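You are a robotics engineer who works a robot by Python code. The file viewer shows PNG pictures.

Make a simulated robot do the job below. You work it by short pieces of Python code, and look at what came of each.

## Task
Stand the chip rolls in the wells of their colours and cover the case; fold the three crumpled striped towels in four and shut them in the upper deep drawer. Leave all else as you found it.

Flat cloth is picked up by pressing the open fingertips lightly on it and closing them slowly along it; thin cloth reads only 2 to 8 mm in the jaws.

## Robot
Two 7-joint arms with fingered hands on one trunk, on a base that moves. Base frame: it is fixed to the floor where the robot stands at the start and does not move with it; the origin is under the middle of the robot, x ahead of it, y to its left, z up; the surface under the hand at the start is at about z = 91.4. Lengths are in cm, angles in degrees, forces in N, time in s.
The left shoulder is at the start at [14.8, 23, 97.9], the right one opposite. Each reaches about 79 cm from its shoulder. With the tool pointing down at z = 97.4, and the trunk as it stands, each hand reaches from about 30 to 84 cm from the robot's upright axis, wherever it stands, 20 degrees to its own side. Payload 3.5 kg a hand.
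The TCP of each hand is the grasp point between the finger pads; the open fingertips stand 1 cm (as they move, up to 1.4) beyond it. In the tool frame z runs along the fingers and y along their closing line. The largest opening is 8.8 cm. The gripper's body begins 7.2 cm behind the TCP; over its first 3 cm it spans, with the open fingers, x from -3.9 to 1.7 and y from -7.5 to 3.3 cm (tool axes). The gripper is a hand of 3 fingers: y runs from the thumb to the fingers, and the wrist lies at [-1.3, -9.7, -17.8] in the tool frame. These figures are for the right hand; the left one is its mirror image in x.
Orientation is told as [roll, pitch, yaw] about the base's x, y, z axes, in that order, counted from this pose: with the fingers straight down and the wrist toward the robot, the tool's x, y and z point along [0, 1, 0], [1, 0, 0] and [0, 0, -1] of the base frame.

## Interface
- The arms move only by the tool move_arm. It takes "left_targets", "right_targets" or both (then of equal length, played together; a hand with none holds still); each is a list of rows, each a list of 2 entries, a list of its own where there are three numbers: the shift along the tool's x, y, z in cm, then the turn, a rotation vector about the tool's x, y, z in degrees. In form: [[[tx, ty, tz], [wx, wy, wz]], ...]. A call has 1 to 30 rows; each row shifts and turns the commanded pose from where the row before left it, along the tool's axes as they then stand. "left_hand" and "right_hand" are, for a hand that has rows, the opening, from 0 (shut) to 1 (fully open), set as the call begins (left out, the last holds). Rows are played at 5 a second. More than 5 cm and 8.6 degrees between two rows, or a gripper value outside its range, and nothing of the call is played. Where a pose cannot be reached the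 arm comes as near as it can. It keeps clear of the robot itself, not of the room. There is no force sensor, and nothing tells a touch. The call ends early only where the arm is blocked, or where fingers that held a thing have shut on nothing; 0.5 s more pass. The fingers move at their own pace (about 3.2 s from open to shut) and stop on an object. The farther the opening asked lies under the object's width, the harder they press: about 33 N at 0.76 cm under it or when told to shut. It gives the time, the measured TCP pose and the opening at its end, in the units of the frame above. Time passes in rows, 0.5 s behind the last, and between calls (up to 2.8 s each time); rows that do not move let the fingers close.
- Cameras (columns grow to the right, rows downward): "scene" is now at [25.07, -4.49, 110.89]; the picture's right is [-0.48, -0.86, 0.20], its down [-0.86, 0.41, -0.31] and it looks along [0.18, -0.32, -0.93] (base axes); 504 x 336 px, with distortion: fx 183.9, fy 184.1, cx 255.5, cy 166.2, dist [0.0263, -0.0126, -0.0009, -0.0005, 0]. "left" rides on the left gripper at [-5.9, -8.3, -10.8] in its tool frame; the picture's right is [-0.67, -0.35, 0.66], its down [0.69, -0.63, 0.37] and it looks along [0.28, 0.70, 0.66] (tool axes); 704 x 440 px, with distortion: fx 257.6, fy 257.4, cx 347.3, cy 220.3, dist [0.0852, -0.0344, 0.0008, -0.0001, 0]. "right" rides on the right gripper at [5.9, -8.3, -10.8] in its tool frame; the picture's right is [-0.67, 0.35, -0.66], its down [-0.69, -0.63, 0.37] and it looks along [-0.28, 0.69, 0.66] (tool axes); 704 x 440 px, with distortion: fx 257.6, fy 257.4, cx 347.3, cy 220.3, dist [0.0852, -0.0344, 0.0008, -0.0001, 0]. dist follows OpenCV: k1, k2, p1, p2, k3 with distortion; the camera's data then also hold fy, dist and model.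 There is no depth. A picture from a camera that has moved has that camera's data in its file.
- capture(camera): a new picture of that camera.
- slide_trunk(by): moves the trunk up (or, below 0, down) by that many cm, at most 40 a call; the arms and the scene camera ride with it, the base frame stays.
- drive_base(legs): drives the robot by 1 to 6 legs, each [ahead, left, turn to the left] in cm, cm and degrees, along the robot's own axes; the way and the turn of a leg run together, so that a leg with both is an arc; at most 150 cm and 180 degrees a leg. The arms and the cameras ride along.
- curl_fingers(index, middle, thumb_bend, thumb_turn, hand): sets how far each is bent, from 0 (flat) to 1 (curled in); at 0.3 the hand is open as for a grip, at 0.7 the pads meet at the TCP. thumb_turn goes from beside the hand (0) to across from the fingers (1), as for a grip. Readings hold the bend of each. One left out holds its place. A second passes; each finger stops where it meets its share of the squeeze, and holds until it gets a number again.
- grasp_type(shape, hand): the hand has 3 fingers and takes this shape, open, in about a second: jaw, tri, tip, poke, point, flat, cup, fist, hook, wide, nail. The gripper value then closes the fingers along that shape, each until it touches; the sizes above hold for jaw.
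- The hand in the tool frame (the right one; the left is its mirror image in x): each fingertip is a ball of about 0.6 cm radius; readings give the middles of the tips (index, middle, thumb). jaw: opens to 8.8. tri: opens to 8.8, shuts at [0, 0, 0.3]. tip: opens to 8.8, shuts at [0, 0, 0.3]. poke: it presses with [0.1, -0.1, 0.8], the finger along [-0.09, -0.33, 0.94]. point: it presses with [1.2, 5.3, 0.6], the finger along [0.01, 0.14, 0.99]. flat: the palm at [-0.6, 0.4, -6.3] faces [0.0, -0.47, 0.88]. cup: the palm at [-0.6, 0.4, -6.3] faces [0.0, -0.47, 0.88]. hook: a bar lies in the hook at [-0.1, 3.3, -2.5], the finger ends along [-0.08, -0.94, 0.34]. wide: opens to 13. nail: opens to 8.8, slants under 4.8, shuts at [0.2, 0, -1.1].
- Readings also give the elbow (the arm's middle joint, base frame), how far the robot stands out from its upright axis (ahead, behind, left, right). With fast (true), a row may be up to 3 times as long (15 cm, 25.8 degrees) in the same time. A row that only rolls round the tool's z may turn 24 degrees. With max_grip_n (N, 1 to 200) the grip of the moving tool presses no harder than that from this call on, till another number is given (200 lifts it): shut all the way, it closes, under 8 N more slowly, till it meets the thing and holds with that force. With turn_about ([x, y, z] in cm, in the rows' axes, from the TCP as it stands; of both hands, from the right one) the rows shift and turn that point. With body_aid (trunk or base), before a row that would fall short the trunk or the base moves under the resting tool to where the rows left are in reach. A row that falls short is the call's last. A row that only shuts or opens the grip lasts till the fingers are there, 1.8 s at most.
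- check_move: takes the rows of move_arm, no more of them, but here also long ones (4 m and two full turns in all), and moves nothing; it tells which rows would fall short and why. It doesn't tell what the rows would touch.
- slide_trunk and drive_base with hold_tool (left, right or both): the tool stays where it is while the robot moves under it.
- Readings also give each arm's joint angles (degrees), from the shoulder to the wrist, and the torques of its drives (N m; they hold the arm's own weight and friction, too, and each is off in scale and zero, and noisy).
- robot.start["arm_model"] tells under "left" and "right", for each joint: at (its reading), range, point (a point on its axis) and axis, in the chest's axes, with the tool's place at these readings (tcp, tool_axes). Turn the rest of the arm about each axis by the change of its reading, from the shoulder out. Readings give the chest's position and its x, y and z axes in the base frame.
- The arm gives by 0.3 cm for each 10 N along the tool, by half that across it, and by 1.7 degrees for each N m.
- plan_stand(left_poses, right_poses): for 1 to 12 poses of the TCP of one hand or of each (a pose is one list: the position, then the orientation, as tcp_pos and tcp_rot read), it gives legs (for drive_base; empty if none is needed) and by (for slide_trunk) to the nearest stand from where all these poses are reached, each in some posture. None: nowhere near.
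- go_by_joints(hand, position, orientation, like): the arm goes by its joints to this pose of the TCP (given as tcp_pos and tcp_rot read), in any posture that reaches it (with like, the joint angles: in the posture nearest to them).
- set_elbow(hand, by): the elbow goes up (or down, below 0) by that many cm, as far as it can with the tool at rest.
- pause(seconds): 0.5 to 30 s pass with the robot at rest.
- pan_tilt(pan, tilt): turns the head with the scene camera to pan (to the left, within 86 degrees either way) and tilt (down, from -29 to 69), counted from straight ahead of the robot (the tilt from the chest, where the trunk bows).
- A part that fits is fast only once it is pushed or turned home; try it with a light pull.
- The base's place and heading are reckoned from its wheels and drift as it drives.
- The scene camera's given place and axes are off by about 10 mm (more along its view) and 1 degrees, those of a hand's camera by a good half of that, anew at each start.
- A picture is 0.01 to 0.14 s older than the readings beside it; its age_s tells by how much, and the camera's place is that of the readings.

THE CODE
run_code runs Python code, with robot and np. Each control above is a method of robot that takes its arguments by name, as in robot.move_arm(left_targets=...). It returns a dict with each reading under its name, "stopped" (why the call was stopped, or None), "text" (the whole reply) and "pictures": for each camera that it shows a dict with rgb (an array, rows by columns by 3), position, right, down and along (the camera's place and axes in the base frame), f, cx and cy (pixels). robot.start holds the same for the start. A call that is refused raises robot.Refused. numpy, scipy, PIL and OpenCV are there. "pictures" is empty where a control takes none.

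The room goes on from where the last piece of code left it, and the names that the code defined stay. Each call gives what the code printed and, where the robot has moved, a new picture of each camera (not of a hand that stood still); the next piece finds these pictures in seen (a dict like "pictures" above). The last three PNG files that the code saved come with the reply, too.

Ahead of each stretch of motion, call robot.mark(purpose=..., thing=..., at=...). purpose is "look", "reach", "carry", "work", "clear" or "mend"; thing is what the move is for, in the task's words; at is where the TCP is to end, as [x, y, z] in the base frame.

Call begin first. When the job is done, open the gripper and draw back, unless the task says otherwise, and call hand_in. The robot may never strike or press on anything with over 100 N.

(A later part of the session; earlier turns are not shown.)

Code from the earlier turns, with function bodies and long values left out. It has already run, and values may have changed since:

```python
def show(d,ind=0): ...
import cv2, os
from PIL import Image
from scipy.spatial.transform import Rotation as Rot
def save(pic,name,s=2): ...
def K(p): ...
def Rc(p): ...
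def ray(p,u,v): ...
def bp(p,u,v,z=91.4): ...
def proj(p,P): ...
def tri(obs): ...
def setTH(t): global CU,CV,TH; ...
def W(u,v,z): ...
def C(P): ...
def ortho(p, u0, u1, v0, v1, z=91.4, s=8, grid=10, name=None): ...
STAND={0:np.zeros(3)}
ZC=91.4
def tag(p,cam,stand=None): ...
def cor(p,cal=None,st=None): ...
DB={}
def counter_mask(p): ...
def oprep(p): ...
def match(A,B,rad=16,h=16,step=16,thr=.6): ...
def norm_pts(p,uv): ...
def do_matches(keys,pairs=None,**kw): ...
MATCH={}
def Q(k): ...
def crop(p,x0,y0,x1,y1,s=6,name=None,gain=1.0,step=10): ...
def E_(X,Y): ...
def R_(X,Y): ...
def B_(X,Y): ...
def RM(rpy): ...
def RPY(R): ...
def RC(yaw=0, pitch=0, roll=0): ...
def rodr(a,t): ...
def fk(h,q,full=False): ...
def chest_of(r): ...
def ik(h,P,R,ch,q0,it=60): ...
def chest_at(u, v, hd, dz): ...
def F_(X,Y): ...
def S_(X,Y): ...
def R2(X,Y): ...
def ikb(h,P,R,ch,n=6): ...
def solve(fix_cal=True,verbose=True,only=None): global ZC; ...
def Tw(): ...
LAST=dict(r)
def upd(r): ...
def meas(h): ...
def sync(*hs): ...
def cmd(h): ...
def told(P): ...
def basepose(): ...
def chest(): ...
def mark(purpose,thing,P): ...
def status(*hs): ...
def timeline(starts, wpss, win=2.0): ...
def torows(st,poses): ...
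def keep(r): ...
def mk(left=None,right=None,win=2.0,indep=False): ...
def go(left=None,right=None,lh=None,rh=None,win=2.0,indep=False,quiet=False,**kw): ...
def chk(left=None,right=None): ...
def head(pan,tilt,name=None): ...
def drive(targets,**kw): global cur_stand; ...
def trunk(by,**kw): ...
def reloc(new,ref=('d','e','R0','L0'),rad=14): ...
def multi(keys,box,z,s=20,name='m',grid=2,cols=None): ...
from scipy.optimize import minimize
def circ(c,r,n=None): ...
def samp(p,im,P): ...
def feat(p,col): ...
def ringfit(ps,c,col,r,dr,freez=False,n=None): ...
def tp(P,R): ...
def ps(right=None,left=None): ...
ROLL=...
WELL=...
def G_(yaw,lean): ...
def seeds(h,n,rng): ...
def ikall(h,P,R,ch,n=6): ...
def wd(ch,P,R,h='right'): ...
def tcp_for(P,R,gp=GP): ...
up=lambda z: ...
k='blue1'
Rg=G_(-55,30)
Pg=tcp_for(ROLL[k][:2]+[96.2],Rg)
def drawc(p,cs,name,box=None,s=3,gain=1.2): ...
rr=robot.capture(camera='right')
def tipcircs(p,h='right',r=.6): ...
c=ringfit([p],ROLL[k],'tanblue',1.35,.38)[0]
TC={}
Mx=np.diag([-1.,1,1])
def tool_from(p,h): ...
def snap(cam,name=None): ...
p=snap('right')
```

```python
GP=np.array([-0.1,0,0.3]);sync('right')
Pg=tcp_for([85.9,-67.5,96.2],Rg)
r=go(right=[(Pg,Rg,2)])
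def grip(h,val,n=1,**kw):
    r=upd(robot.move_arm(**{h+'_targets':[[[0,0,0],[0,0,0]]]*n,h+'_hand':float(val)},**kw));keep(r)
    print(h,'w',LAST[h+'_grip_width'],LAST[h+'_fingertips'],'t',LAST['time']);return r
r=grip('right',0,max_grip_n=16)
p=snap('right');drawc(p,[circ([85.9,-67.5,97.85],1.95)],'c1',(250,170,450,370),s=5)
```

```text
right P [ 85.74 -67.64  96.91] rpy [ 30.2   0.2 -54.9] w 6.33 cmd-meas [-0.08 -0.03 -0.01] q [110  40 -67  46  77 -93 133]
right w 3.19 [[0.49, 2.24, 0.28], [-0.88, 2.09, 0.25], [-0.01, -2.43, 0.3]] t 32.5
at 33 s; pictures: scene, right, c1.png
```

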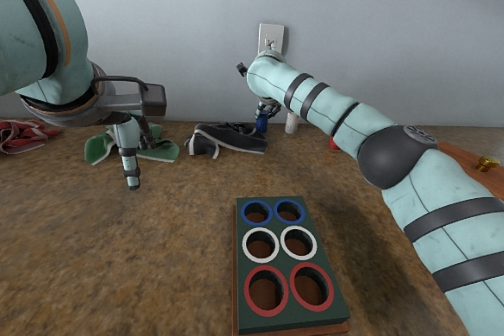

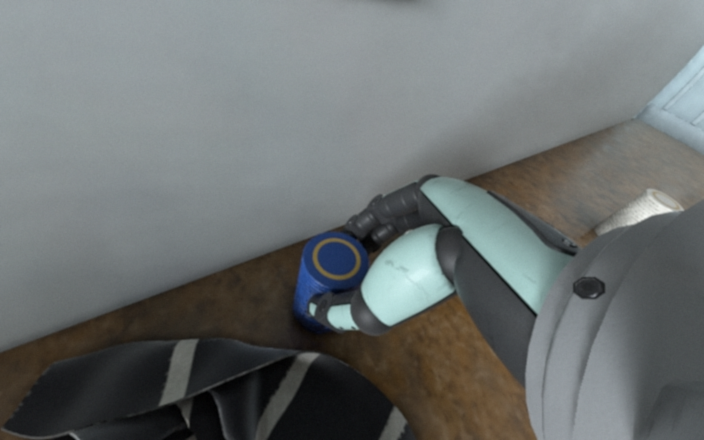

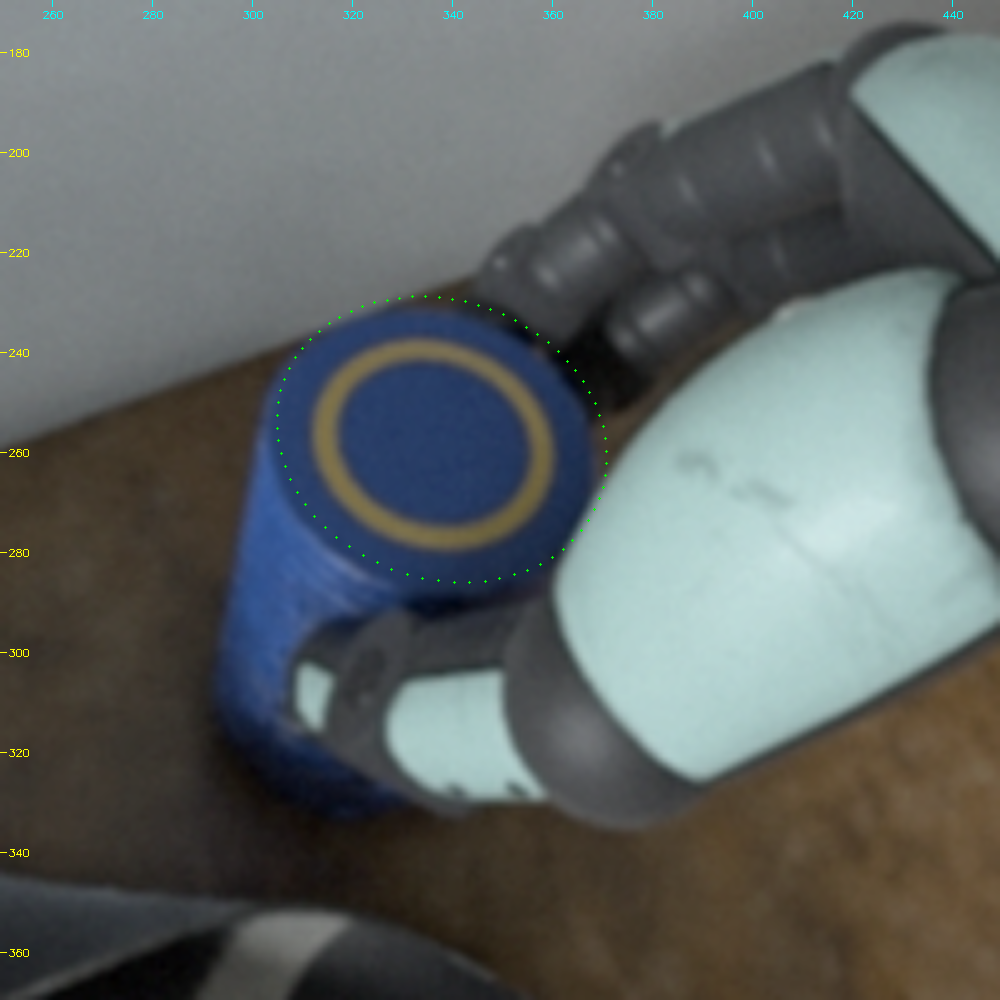

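```python
Rw=G_(45,30);wk='blue1';Pw=tcp_for(WELL[wk][:2]+[97.2],Rw)
mark('carry','blue chip roll',Pw)
r=go(right=[(Pg+up(7),Rg,3.5),(Pw+up(7)+[3,0,0],G_(35,30)),(Pw+up(4.2),Rw,2)])
p=snap('right');hs=snap('scene');status('right')
P,R=meas('right');g=P+R@GP;top=g+up(1.65);bot=g-up(4.9);print(g)
drawc(p,[circ(top,1.95),circ(bot,1.95),circ(WELL[wk],2.1)],'c1',(220,170,450,400),s=4)
drawc(hs,[circ(top,1.95)[::2],circ(bot,1.95)[::2],circ(WELL[wk],2.1)[::2]],'c2',(190,130,330,260),s=7)
```

```text
right P [ 48.59 -62.38 101.99] rpy [29.8 -0.4 45. ] w 2.81 cmd-meas [-0.08 -0.05  0.11] q [ 88  77 -34 120 132 -78  65]
right P [ 48.76 -62.5  101.94] rpy [29.75 -0.47 44.98] w 2.81 cmd-meas [-0.25  0.08  0.16] q [ 88  77 -34 120 132 -78  65]
[ 48.72 -62.46 101.63]
at 37 s; pictures: scene, right, c1.png, c2.png
```

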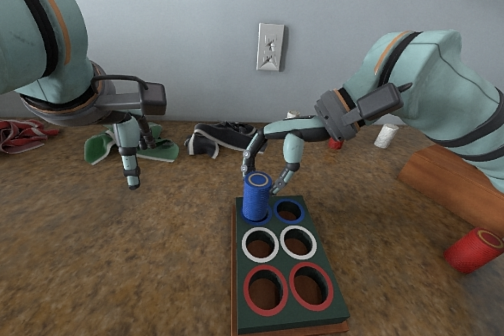

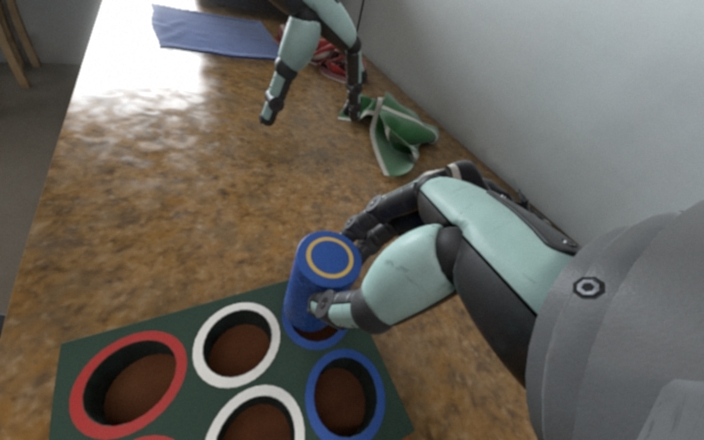

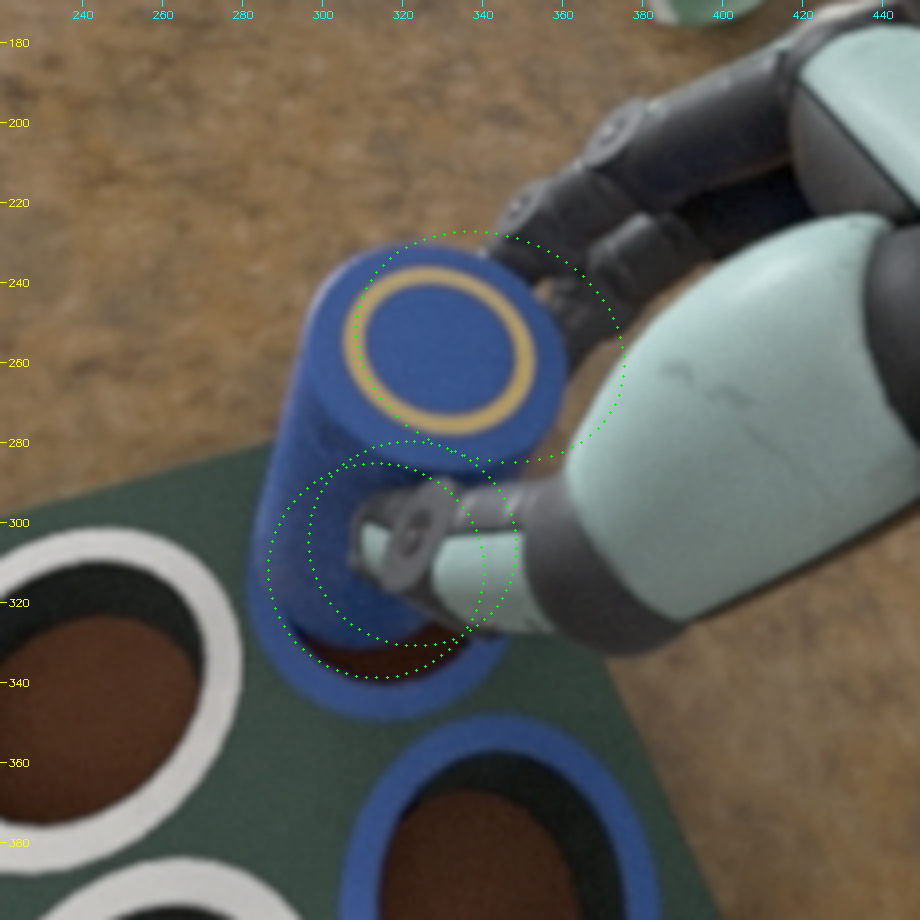

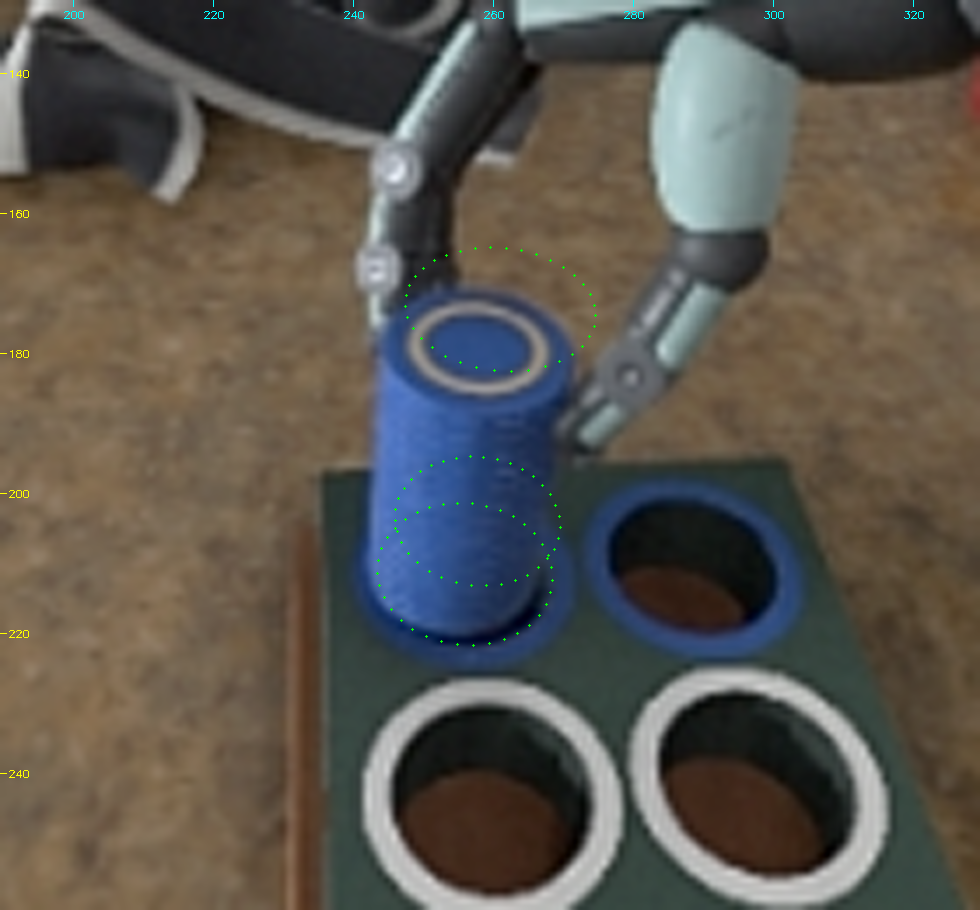

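```python
RR=1.93;RH=6.55
def cylpts(p,top,n):
    # outline points and outward normals (3D) as seen from p
    top=np.array(top,float);n=np.array(n,float)/np.linalg.norm(n);c=np.array(p['position']);out=[]
    w=c-top;w-=n*(w@n);D=np.linalg.norm(w);w/=D;s=np.cross(n,w);a=np.arccos(RR/D)
    for sg in(1,-1):
        o=w*np.cos(a)+sg*s*np.sin(a)
        for t in np.linspace(.1,RH-.1,24): out.append(np.r_[top-n*t+RR*o,o])
    for b in np.linspace(-a,a,24):
        o=w*np.cos(b)+s*np.sin(b);out.append(np.r_[top-n*RH+RR*o,o])
    for b in np.linspace(a,2*np.pi-a,24):
        o=w*np.cos(b)+s*np.sin(b);out.append(np.r_[top+RR*o,o])
    return np.array(out)
def cylfit(ps,top,col):
    top,_=ringfit(ps,top,'tan'+col,1.35,.38,True)
    ims=[feat(p,'tan'+col) for p in ps];rgb=[[p['rgb'][...,i].astype(float) for i in range(3)] for p in ps]
    def f(x,sig):
        n=np.array([x[3],x[4],1]);s=0
        for p,im,ch in zip(ps,ims,rgb):
            a,ok=samp(p,im,circ(x[:3],1.35,n));b,_=samp(p,im,circ(x[:3],.97,n));d_,_=samp(p,im,circ(x[:3],1.73,n));s+=np.mean(a-(b+d_)/2)
            o=cylpts(p,x[:3],n);e=np.linalg.norm([samp(p,c_,o[:,:3]+sig*o[:,3:])[0]-samp(p,c_,o[:,:3]-sig*o[:,3:])[0] for c_ in ch],axis=0);s+=np.mean(np.minimum(e,60))
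        return -s
    best=None
    for t0 in [(0,0),(.06,0),(-.06,0),(0,.06),(0,-.06)]:
        x=np.r_[top,t0]
        for sig in(.2,.1):
            s=minimize(f,x,args=(sig,),method='Nelder-Mead',options=dict(initial_simplex=np.r_[[x],x+np.diag([.08,.08,.08,.03,.03])],xatol=.003,fatol=.02));x=s.x
        if best is None or s.fun<best.fun:best=s
    x=best.x;n=np.array([x[3],x[4],1]);n/=np.linalg.norm(n);return x[:3],n
t0,er=tri([(p,329,257),(hs,258,179)]);print(t0,er)
top,n=cylfit([p,hs],t0,'blue');print(top,n,np.degrees(np.arccos(n[2])),'bottom',top-n*RH)
for k2 in ['blue2','white1','white2','red1']: print(k2,[ringfit([q],WELL[k2],k2[:-1],2.4,.5)[0]-WELL[k2] for q in (p,hs)])
drawc(p,[cylpts(p,top,n)[:,:3],circ(top,1.35,n)],'c1',(220,170,450,400),s=4)
drawc(hs,[cylpts(hs,top,n)[::2,:3],circ(top,1.35,n)[::2]],'c2',(190,130,330,260),s=7)
print(LAST['right_fingertips'],R.T@(top-n*1.6-P))
```

```text
[ 48.17 -62.04 102.62] [0.04331707943533341, 0.04331707943532498]
[ 48.27 -61.99 102.56] [ 0.07 -0.02  1.  ] 4.314842524599395 bottom [ 47.79 -61.87  96.03]
blue2 [array([ 0.15, -0.12,  0.  ]), array([-0.03,  0.06,  0.  ])]
white1 [array([ 0.17, -0.18,  0.  ]), array([-0.03,  0.03,  0.  ])]
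white2 [array([ 0.18, -0.21,  0.  ]), array([-0.04,  0.03,  0.  ])]
red1 [array([ 0.18, -0.24,  0.  ]), array([-0.02,  0.02,  0.  ])]
[[0.48, 2.16, 0.39], [-0.84, 1.74, 0.27], [0.04, -2.34, 0.3]] [ 0.22 -0.06  1.25]
at 37 s; pictures: c1.png, c2.png
```

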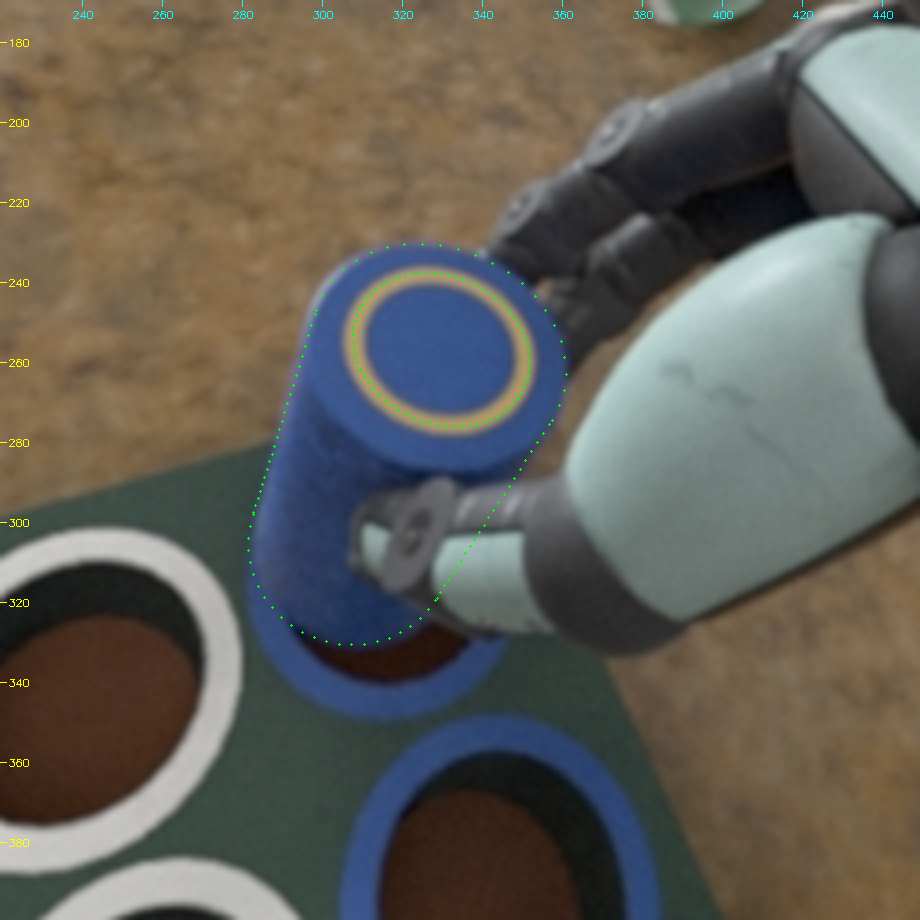

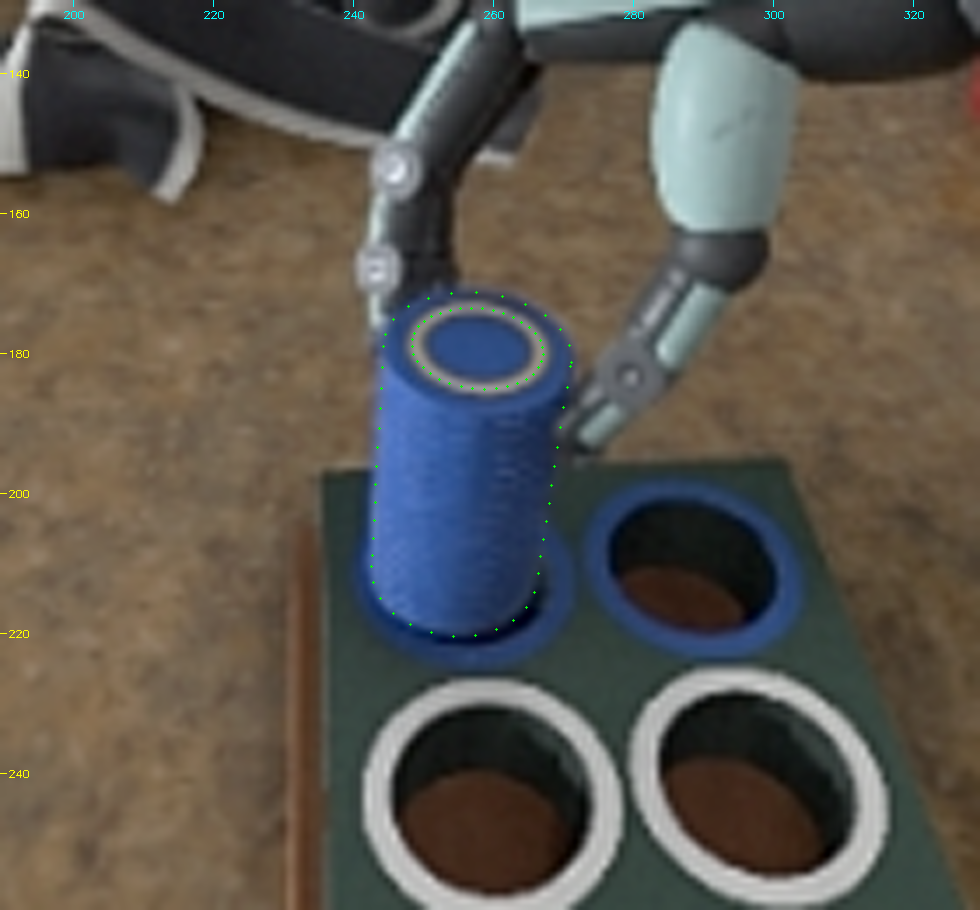

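```python
def fixpic(q,ks):
    o=np.array([ringfit([q],WELL[k],k[:-1],2.4,.5)[0]-WELL[k] for k in ks]);q=dict(q);q['position']=q['position']-np.median(o,0);print('pic offset',np.median(o,0));return q
ks=['blue2','white1','white2']
p2,hs2=fixpic(p,ks),fixpic(hs,ks)
top,n=cylfit([p2,hs2],t0,'blue');bot=top-n*RH;print(top,n,bot)
def seat_pose(top,n,wk,zb):
    P,R=cmd('right');ax=np.cross(n,[0,0,1.]);dR=Rot.from_rotvec(ax/np.linalg.norm(ax)*np.arccos(n[2])).as_matrix();bot=top-n*RH
    return np.array(WELL[wk][:2]+[zb])+dR@(P-bot),dR@R
A=seat_pose(top,n,wk,95.8);B=seat_pose(top,n,wk,92.45)
r=go(right=[(A[0],A[1],1.0,1.5),(B[0],B[1],1.2)],win=1)
p=snap('right');hs=snap('scene')
print(LAST['right_fingertips'])
print(ringfit([p,hs],WELL[wk][:2]+[98.9],'tanblue',1.35,.38,True))
crop(p,220,170,450,400,s=4,name='c1');crop(hs,190,130,330,260,s=7,name='c2')
```

```text
pic offset [ 0.17 -0.18  0.  ]
pic offset [-0.03  0.03  0.  ]
[ 47.99 -61.97 102.83] [ 0.1  -0.01  1.  ] [ 47.36 -61.94  96.31]
right P [ 49.   -62.63  98.32] rpy [25.8 -3.7 45.2] w 2.79 cmd-meas [-0.1  -0.05  0.01] q [ 81  78 -33 126 122 -73  62]
[[0.48, 2.16, 0.39], [-0.84, 1.74, 0.27], [0.13, -2.27, 0.29]]
(array([ 48.66, -62.18,  98.8 ]), np.float64(182.4))
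at 39 s; pictures: scene, right, c1.png, c2.png
```

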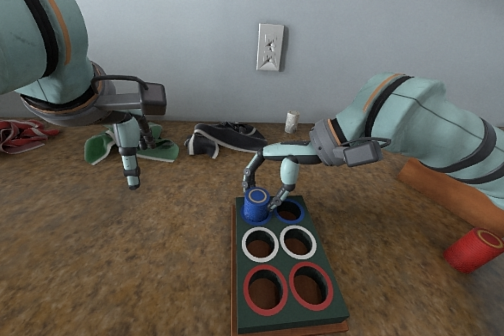

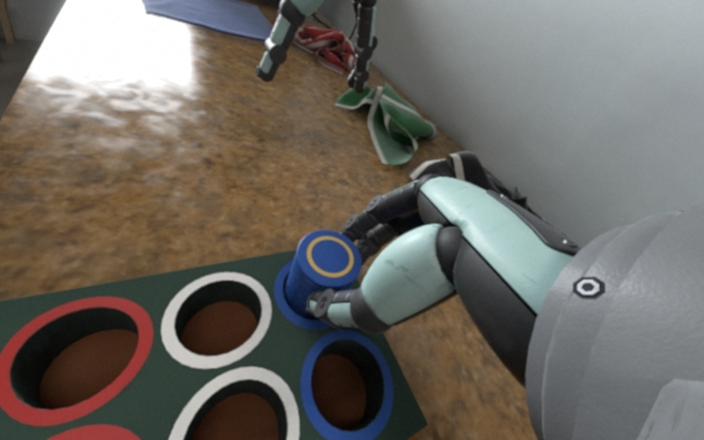

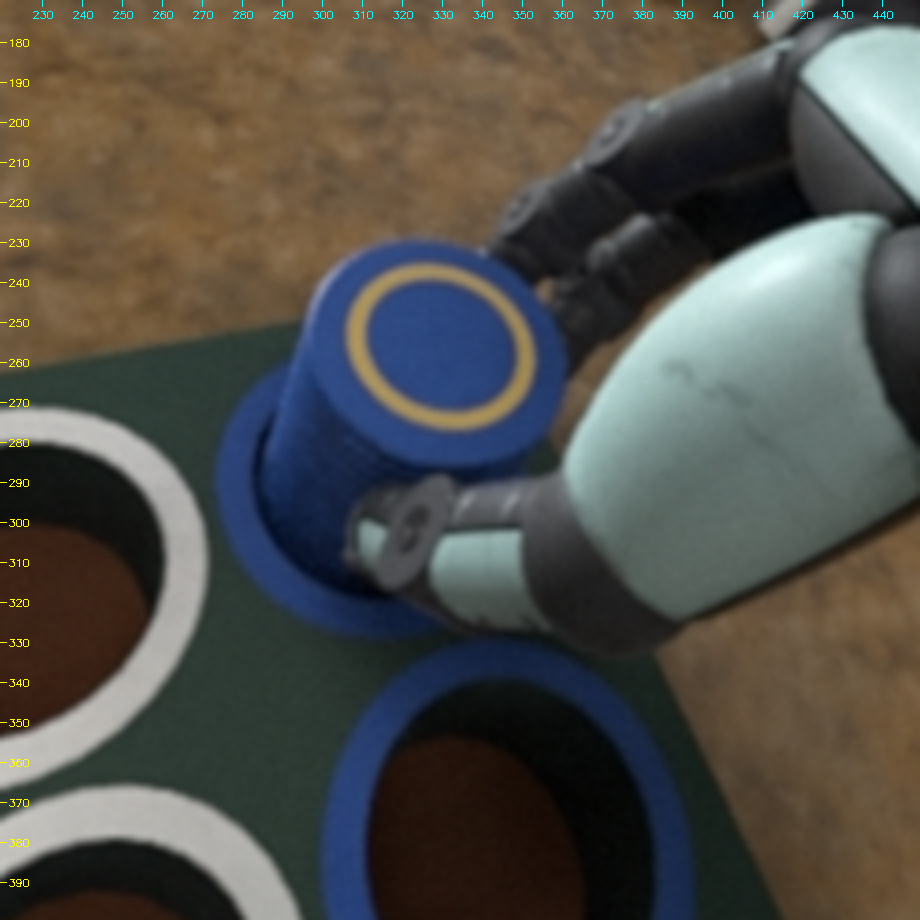

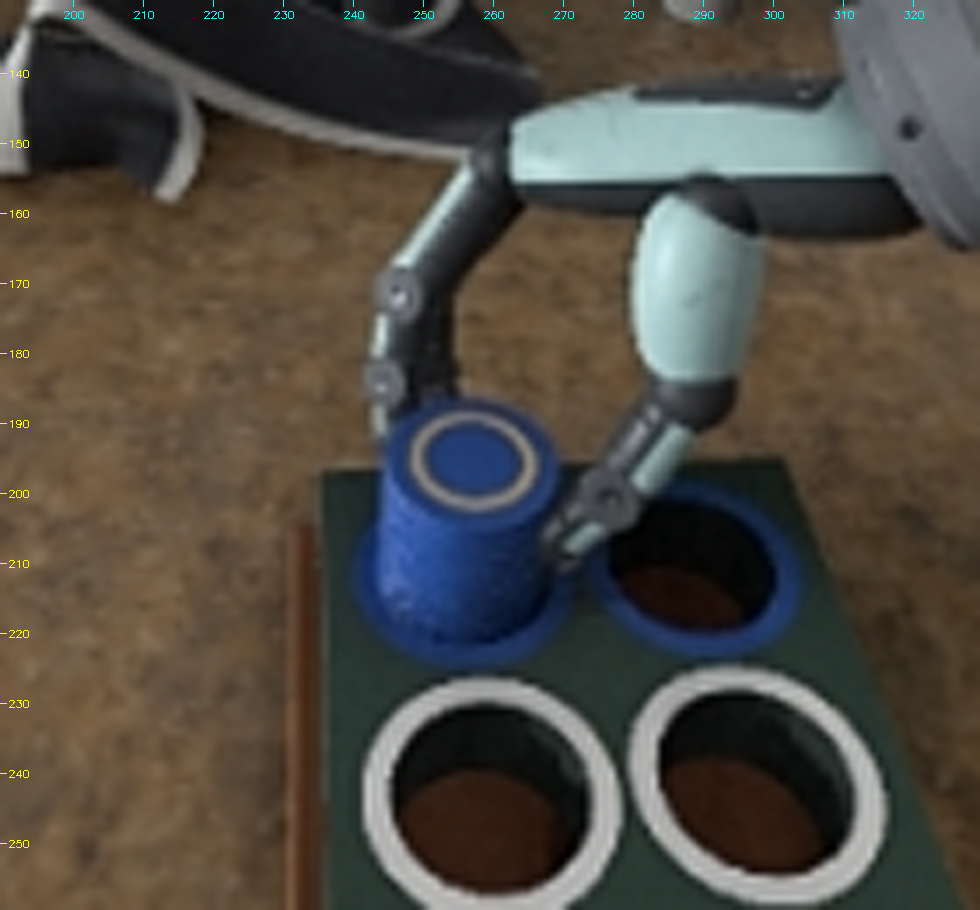

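```python
def elbow(h): Rz,t=Tw();return Rz@np.array(LAST[h+'_elbow'])+t
print(elbow('right'))
mark('clear','blue chip roll',cmd('right')[0]+up(7))
r=grip('right',0.66)
k='white2';Rg=G_(-30,0);Pg=tcp_for(ROLL[k][:2]+[95.7],Rg)
wk='white2';Rw=G_(85,0);Pw=tcp_for(WELL[wk][:2]+[96.8],Rw)
P0,R0_=cmd('right')
t=chk(right=[(P0+up(6),R0_),(Pg+up(9)+[-5,5,0],Rg),(Pg,Rg),(Pg+up(9),Rg),(Pw+up(9)+[8,-8,0],G_(55,0)),(Pw+up(8),Rw),(Pw,Rw)])
if 'every row is in reach' in t:
    mark('reach','white chip roll',Pg)
    r=go(right=[(P0+up(6),R0_,3),(Pg+up(9)+[-4,4,0],Rg),(Pg+up(5),Rg,3)],rh=0.72)
    print(elbow('right'))
    p=snap('right');c=ROLL[k];c2,sc=ringfit([p],c,'tanwhite',1.35,.38);print(c2,sc)
    drawc(p,[circ(c,1.93),circ(c[:2]+[ZC],1.93)],'c1',(180,120,480,400))
```

```text
[  39.31 -102.08  103.3 ]
right w 5.85 [[0.46, 3.52, 0.48], [-0.97, 3.46, 0.34], [0.05, -3.66, 0.37]] t 40.2
every row is in reach
right fingertips at the last pose, as now bent (base frame): [[60.7, -48.5, 97.0], [62.2, -48.2, 97.1], [62.8, -55.3, 97.0]]
right P [  76.79 -105.53  101.31] rpy [  0.1   0.  -30. ] w 6.38 cmd-meas [-0.12  0.05  0.14] q [ 99  76 -47  46  90 -99  59]
[ 41.   -99.48 107.9 ]
[  76.47 -105.58   97.85] 46.4
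at 45 s; pictures: scene, right, c1.png
```

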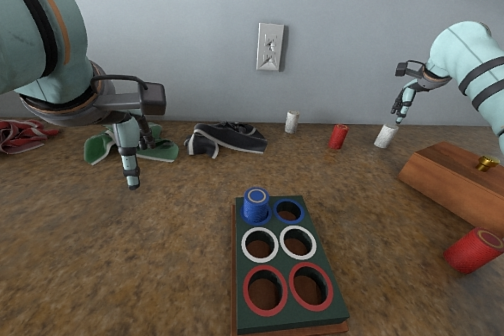

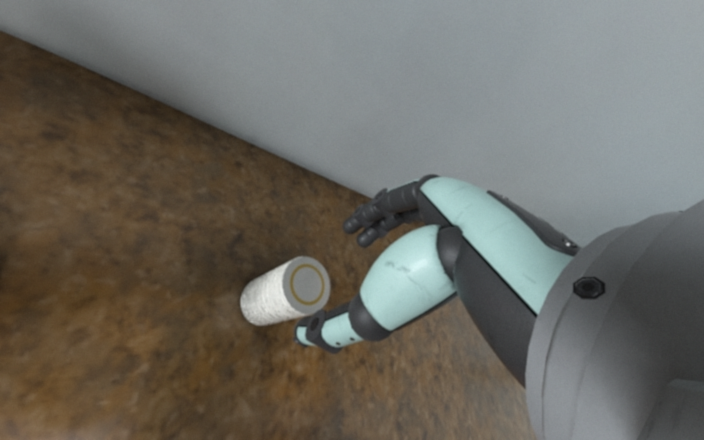

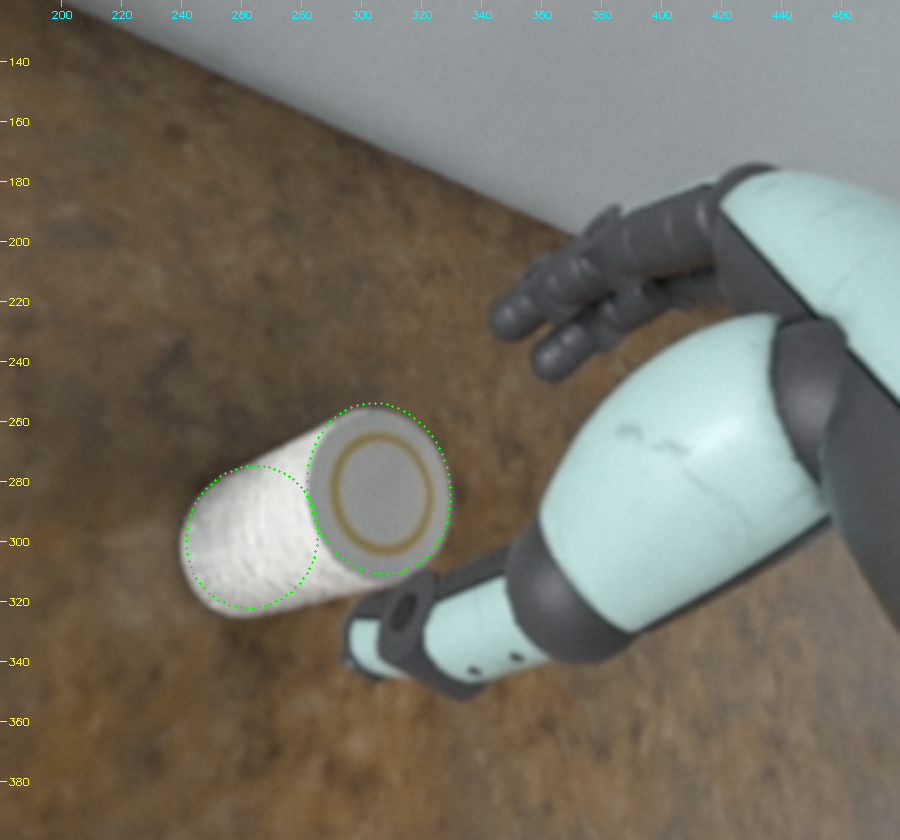

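```python
GP=np.array([-0.15,0,0.3])
Pg=tcp_for([76.55,-105.58,95.7],Rg,GP)
r=go(right=[(Pg,Rg,2.5)],quiet=True);print(elbow('right'))
r=grip('right',0,max_grip_n=16)
mark('carry','white chip roll',Pw)
r=go(right=[(Pg+up(9),Rg,3.5),(Pw+up(9)+[8,-8,0],G_(55,0)),(Pw+up(8),Rw),(Pw+up(4.4),Rw,2)])
print(elbow('right'),LAST['right_fingertips'])
def inspect_roll(col,ks):
    p=fixpic(snap('right'),ks);hs=fixpic(snap('scene'),ks)
    P,R=cmd('right');t0=P+R@GP+up(1.8)
    cands=[ringfit([p,hs],t0+np.array(d),'tan'+col,1.35,.38,True) for d in [(0,0,0),(0,0,-.5),(.3,0,0),(-.3,0,0),(0,.3,0),(0,-.3,0)]]
    t0=max(cands,key=lambda x:x[1])[0]
    top,n=cylfit([p,hs],t0,col);print('top',top,'n',n,'bottom',top-n*RH,'in tool',R.T@(top-P))
    drawc(p,[cylpts(p,top,n)[:,:3],circ(top,1.35,n)],'c1',(200,170,450,400),s=4)
    x,y=proj(hs,top)[0].astype(int);drawc(hs,[cylpts(hs,top,n)[::2,:3],circ(top,1.35,n)[::2]],'c2',(max(0,x-70),max(0,y-40),min(504,x+70),min(336,y+100)),s=6)
    return top,n
top,n=inspect_roll('white',['white1','red1','red2'])
```

```text
[  39.71 -101.48  105.3 ]
right w 2.93 [[0.48, 1.94, 0.38], [-0.9, 2.01, 0.24], [-0.01, -2.44, 0.26]] t 48.0
right P [ 42.65 -67.94 101.84] rpy [-0.3 -0.1 84.9] w 2.77 cmd-meas [-0.01  0.02  0.11] q [ 89  83 -26 129 148 -92  28]
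[  37.99 -102.91  106.8 ] [[0.53, 2.18, 0.4], [-0.92, 1.86, 0.29], [0.13, -2.43, 0.34]]
pic offset [ 0.4  -0.03  0.  ]
pic offset [-0.03  0.02  0.  ]
top [ 42.61 -68.09 103.35] n [0.05 0.03 1.  ] bottom [ 42.31 -68.29  96.81] in tool [ 0.01 -0.18 -1.4 ]
at 53 s; pictures: scene, right, c1.png, c2.png
```

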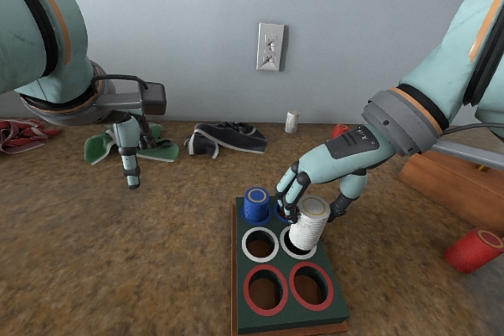

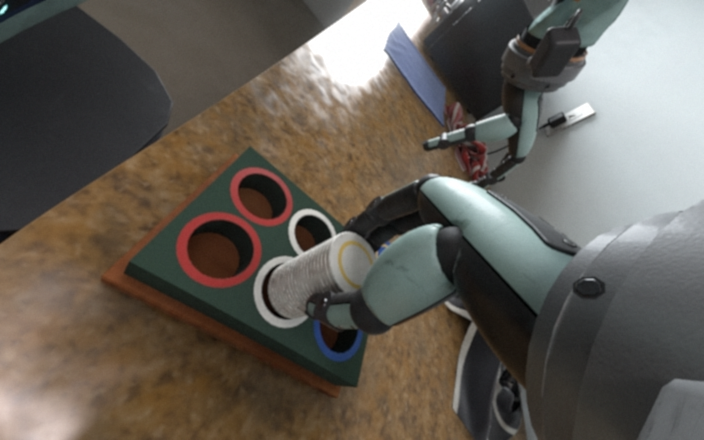

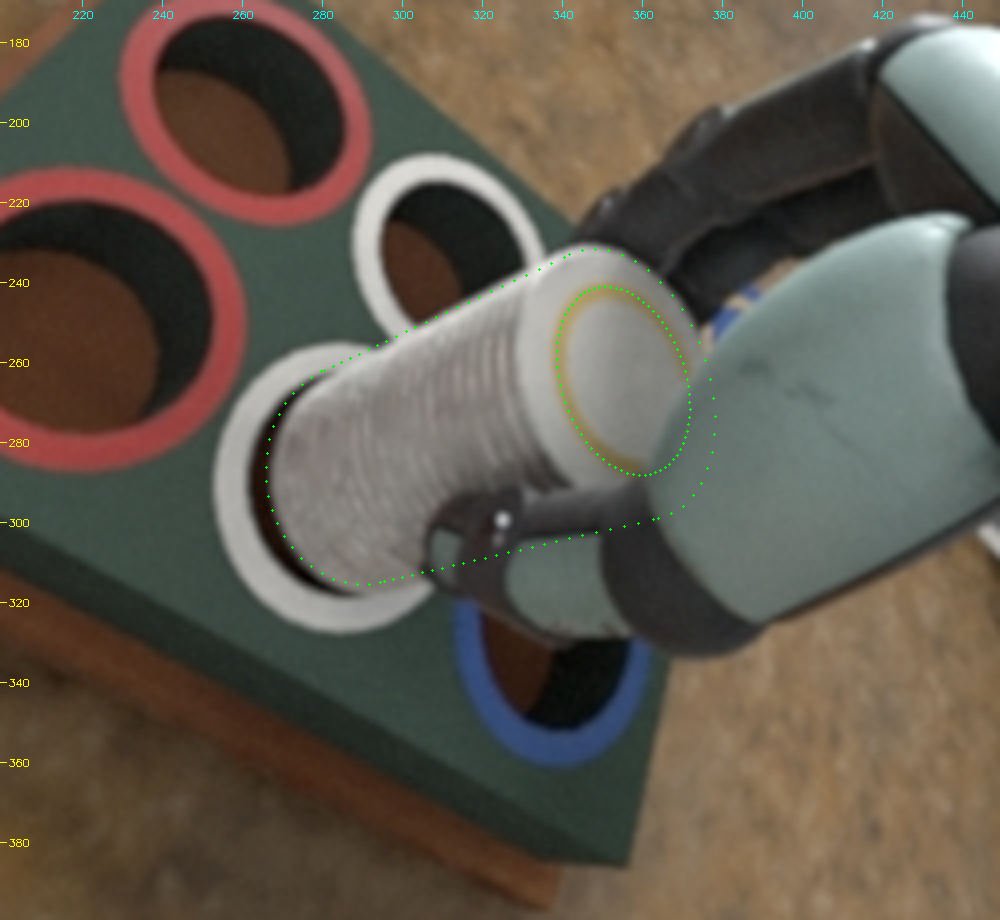

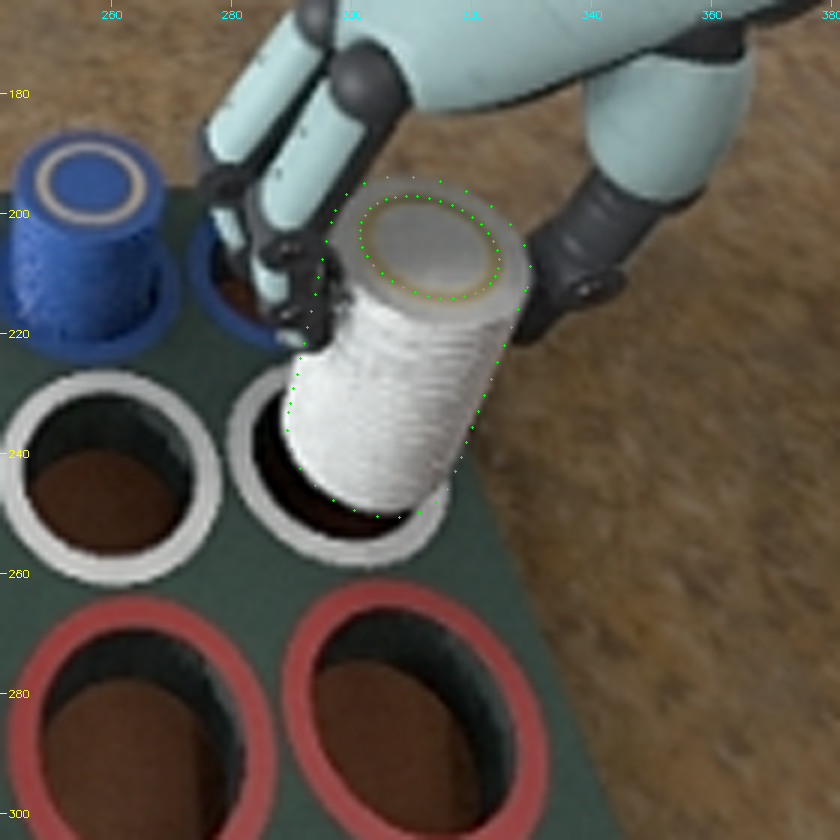

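```python
snap('right','R3');snap('scene','i')
do_matches(['R3','h','g','L1','R2','R1','L2'],[('R3',k) for k in['h','g','L1','R2','R1','L2']]+[('h','R2'),('h','L2'),('R2','L2')],rad=4,step=8)
print({k:len(v[0]) for k,v in MATCH.items() if 'R3' in k})
solve(fix_cal=False)
for k2 in WELL: print(k2,[ringfit([q],WELL[k2],k2[:-1],2.4,.5)[0]-WELL[k2] for q in (Q('R3'),Q('h'))],ringfit([Q(x) for x in['R3','h','R1','L1']],WELL[k2],k2[:-1],2.4,.5,True)[0])
```

```text
{('R3', 'h'): 60, ('R3', 'g'): 102, ('R3', 'L1'): 17, ('R3', 'R2'): 6, ('R3', 'R1'): 6, ('R3', 'L2'): 13}
{'scene': array([ 0.43,  0.28,  0.75,  0.08, -0.91,  0.59]), 'left': array([-0.89,  0.39,  0.39, -0.06,  0.28,  0.02]), 'right': array([ 0.35, -0.45, -1.15, -0.53, -0.01,  0.14])} 91.49956103187486
{1: array([ -0.22,   0.59, -17.93]), 2: array([ -0.21,   0.6 , -17.97])}
{}
blue1 [array([-0.56,  0.21,  0.  ]), array([0.22, 0.2 , 0.  ])] [ 48.44 -62.03  95.39]
blue2 [array([0.28, 0.3 , 0.  ]), array([0.21, 0.18, 0.  ])] [ 48.49 -67.63  95.51]
white1 [array([0.23, 0.29, 0.  ]), array([0.18, 0.19, 0.  ])] [ 42.83 -62.05  95.42]
white2 [array([0.19, 0.22, 0.  ]), array([0.19, 0.15, 0.  ])] [ 42.9  -67.7   95.41]
red1 [array([0.2 , 0.27, 0.  ]), array([0.17, 0.16, 0.  ])] [ 37.2  -62.14  95.41]
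red2 [array([0.2 , 0.24, 0.  ]), array([0.17, 0.15, 0.  ])] [ 37.26 -67.78  95.4 ]
at 53 s; pictures: none, as the robot has not moved
```

```python
for k2 in WELL:
    c=ringfit([Q(x) for x in['h','g']],WELL[k2][:2]+[95.43],k2[:-1],2.4,.5)[0];WELL[k2]=[float(x) for x in c]
print(WELL)
for k2 in ROLL: ROLL[k2]=[ROLL[k2][0]+.15,ROLL[k2][1]+.17,98.0]
top,n=inspect_roll('white',['white1','red1','red2'])
A=seat_pose(top,n,wk,95.9);B=seat_pose(top,n,wk,92.55)
r=go(right=[(A[0],A[1],1.0,1.5),(B[0],B[1],1.2)],win=1)
print(elbow('right'),LAST['right_fingertips'])
p=snap('right','R4');hs=snap('scene')
print(ringfit([p,hs],WELL[wk][:2]+[98.9],'tanwhite',1.35,.38,True))
crop(hs,210,160,370,320,s=5,name='c2');os.remove('c1.png')
```

```text
{'blue1': [48.464373784895876, -61.993484058740705, 95.43], 'blue2': [48.52729227809586, -67.636618332637, 95.43], 'white1': [42.85304027752892, -62.05537140618722, 95.43], 'white2': [42.916776787085816, -67.68735010932424, 95.43], 'red1': [37.183790126740945, -62.13588383972643, 95.43], 'red2': [37.2596055091475, -67.76285734502133, 95.43]}
pic offset [ 0.02 -0.01  0.  ]
pic offset [-0.04 -0.02  0.  ]
top [ 42.75 -67.88 103.48] n [0.04 0.03 1.  ] bottom [ 42.47 -68.07  96.94] in tool [-0.08 -0.03 -1.53]
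right P [ 42.98 -67.62  97.57] rpy [-2.7  -2.   84.93] w 2.77 cmd-meas [-0.07  0.01 -0.  ] q [ 78  83 -23 135 138 -84  23]
[  37.03 -104.    104.4 ] [[0.53, 2.18, 0.4], [-0.92, 1.86, 0.29], [0.13, -2.43, 0.34]]
(array([ 43.08, -67.65,  99.21]), np.float64(47.9))
at 55 s; pictures: scene, right, c2.png
```

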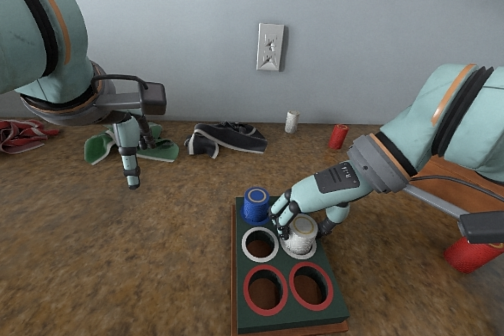

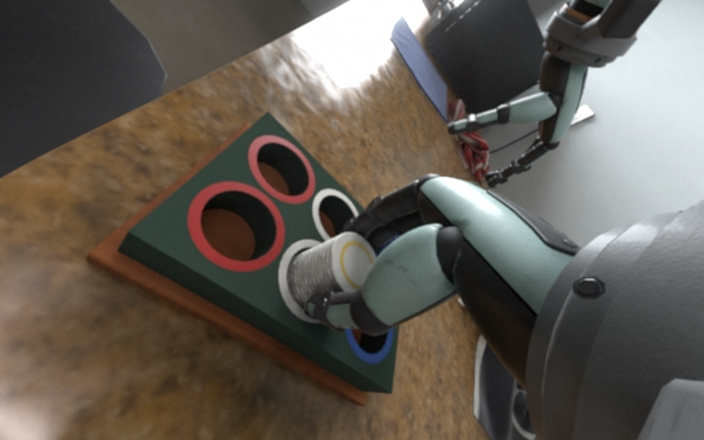

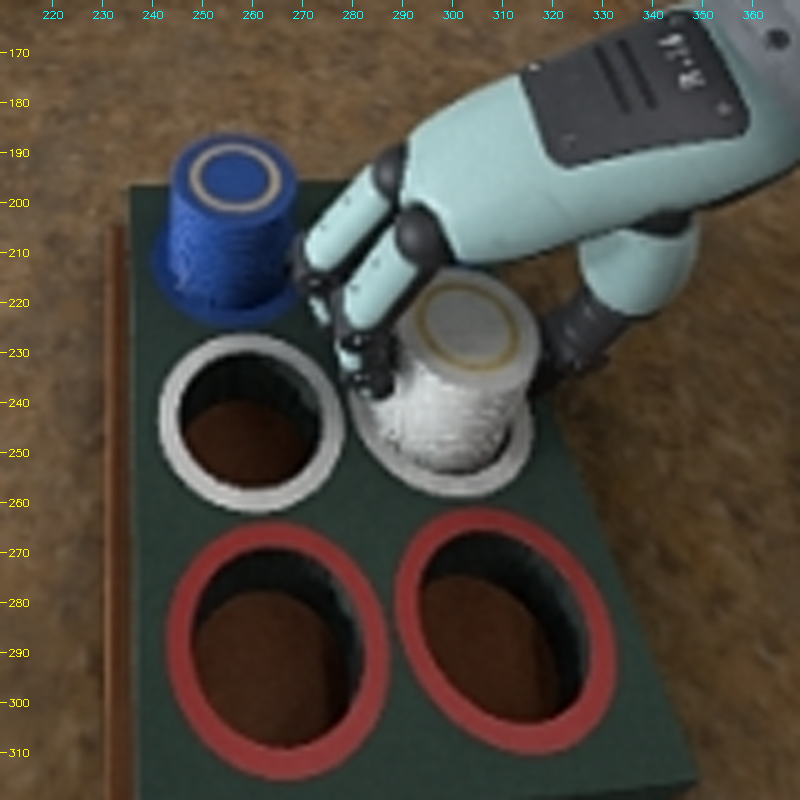

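```python
mark('clear','white chip roll',cmd('right')[0]+up(7))
r=grip('right',0.62)
P0,R0_=cmd('right');k='white1';wk='white1'
for lean,yaw,wy in [(15,-30,52),(20,-40,52),(25,-45,52),(20,-40,60)]:
    Rg=G_(yaw,lean);Pg=tcp_for(ROLL[k][:2]+[96.1],Rg,GP);Rw=G_(wy,lean);Pw=tcp_for(WELL[wk][:2]+[97.9],Rw,GP)
    print(lean,yaw,wy)
    t=chk(right=[(P0+up(6),R0_),(Pg+up(9)+[-5,0,0],Rg),(Pg,Rg),(Pg+up(9),Rg),(Pw+up(8)+[8,-3,0],G_(35,lean)),(Pw+up(7),Rw),(Pw,Rw)])
    if 'every row is in reach' in t:break
else: raise SystemExit
mark('reach','white chip roll',Pg)
r=go(right=[(P0+up(6),R0_,3),(Pg+up(9)+[-5,0,0],Rg),(Pg+up(5),Rg,3)],rh=0.72)
print(elbow('right'))
p=snap('right','R5');c=ROLL[k];c2,sc=ringfit([p],c,'tanwhite',1.35,.38);print(c2,sc)
drawc(p,[circ(c,1.93),circ(c[:2]+[ZC],1.93)],'c1',(180,120,480,400))
```

```text
right w 5.75 [[0.56, 3.27, 0.43], [-0.9, 3.25, 0.45], [0.1, -3.49, 0.31]] t 56.4
15 -30 52
right hand would fall short: row 4 (row 4: the arm is stretched; short by 2.3 cm and 0.0 degrees; another posture of the arm reaches the last pose; with body_aid the robot looks for a place from which the rows are in reach)
right fingertips at the last pose, as now bent (base frame): [[60.8, -42.9, 97.9], [62.2, -43.4, 97.5], [59.0, -49.5, 97.8]]
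20 -40 52
every row is in reach
right fingertips at the last pose, as now bent (base frame): [[60.8, -42.9, 97.9], [62.1, -43.4, 97.4], [59.0, -49.5, 97.8]]
right P [ 86.01 -77.53 101.42] rpy [ 20.3   -0.2  -39.77] w 6.59 cmd-meas [-0.08 -0.06  0.01] q [112  48 -57  38  82 -92  96]
[ 47.32 -85.26 108.6 ]
[ 85.82 -77.59  98.  ] 44.2
at 62 s; pictures: scene, right, c1.png
```

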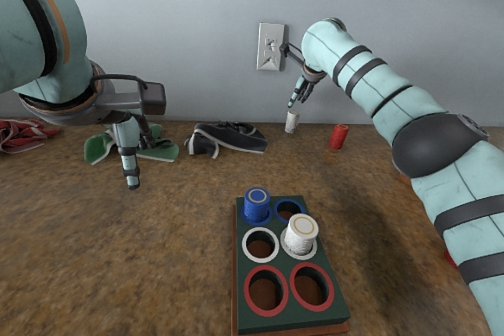

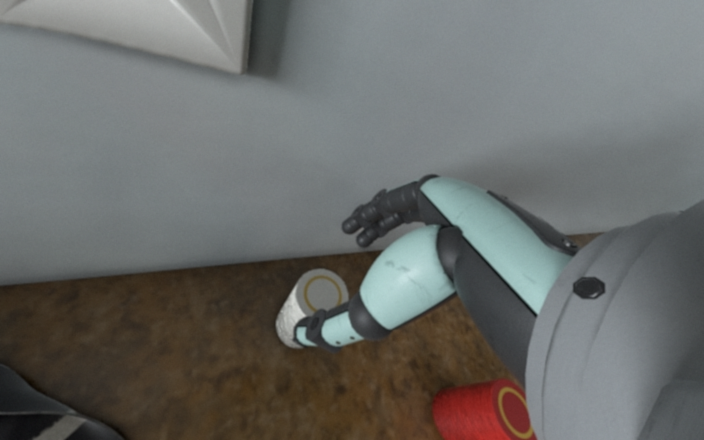

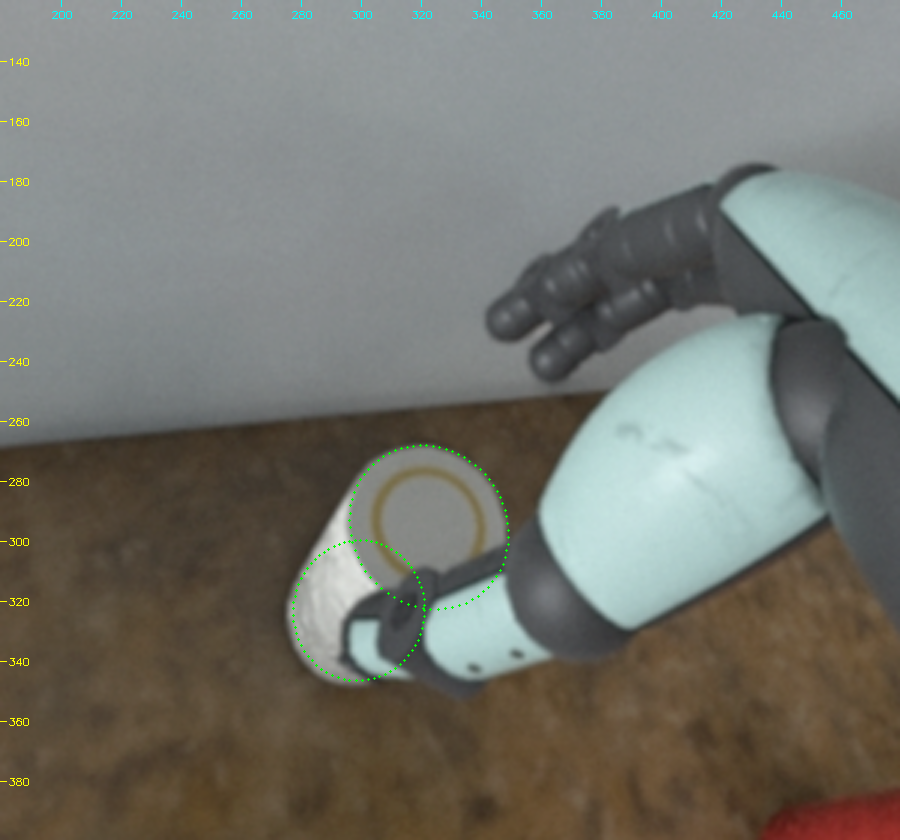

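```python
GP=np.array([-0.25,0,0.3])
Pg=tcp_for([85.86,-77.6,96.1],Rg,GP)
r=go(right=[(Pg,Rg,2.5)],quiet=True);print(elbow('right'))
r=grip('right',0,max_grip_n=14)
Pw=tcp_for(WELL[wk][:2]+[97.9],Rw,GP)
mark('carry','white chip roll',Pw)
r=go(right=[(Pg+up(9.5)+[-1,0,0],Rg,3.5),(Pw+up(8)+[8,-3,0],G_(35,lean)),(Pw+up(7.5),Rw),(Pw+up(3.9),Rw,2)])
print(elbow('right'),LAST['right_fingertips'])
top,n=inspect_roll('white',['red1','red2'])
```

```text
[ 47.4  -87.28 105.7 ]
right w 3.02 [[0.54, 1.95, 0.43], [-1.03, 2.13, 0.26], [0.08, -2.53, 0.25]] t 65.7
right P [ 42.69 -61.93 101.96] rpy [20.   -0.2  51.73] w 3.07 cmd-meas [ 0.06 -0.04  0.21] q [ 93  76 -32 131 133 -86  73]
[  40.83 -100.08  106.3 ] [[0.61, 1.83, 0.32], [-0.93, 1.98, 0.31], [0.08, -2.53, 0.25]]
pic offset [ 0.02 -0.03  0.  ]
pic offset [-0.02 -0.01  0.  ]
top [ 42.95 -62.18 103.58] n [ 0.05 -0.01  1.  ] bottom [ 42.6  -62.12  97.04] in tool [ 0.21 -0.04 -1.43]
at 70 s; pictures: scene, right, c1.png, c2.png
```

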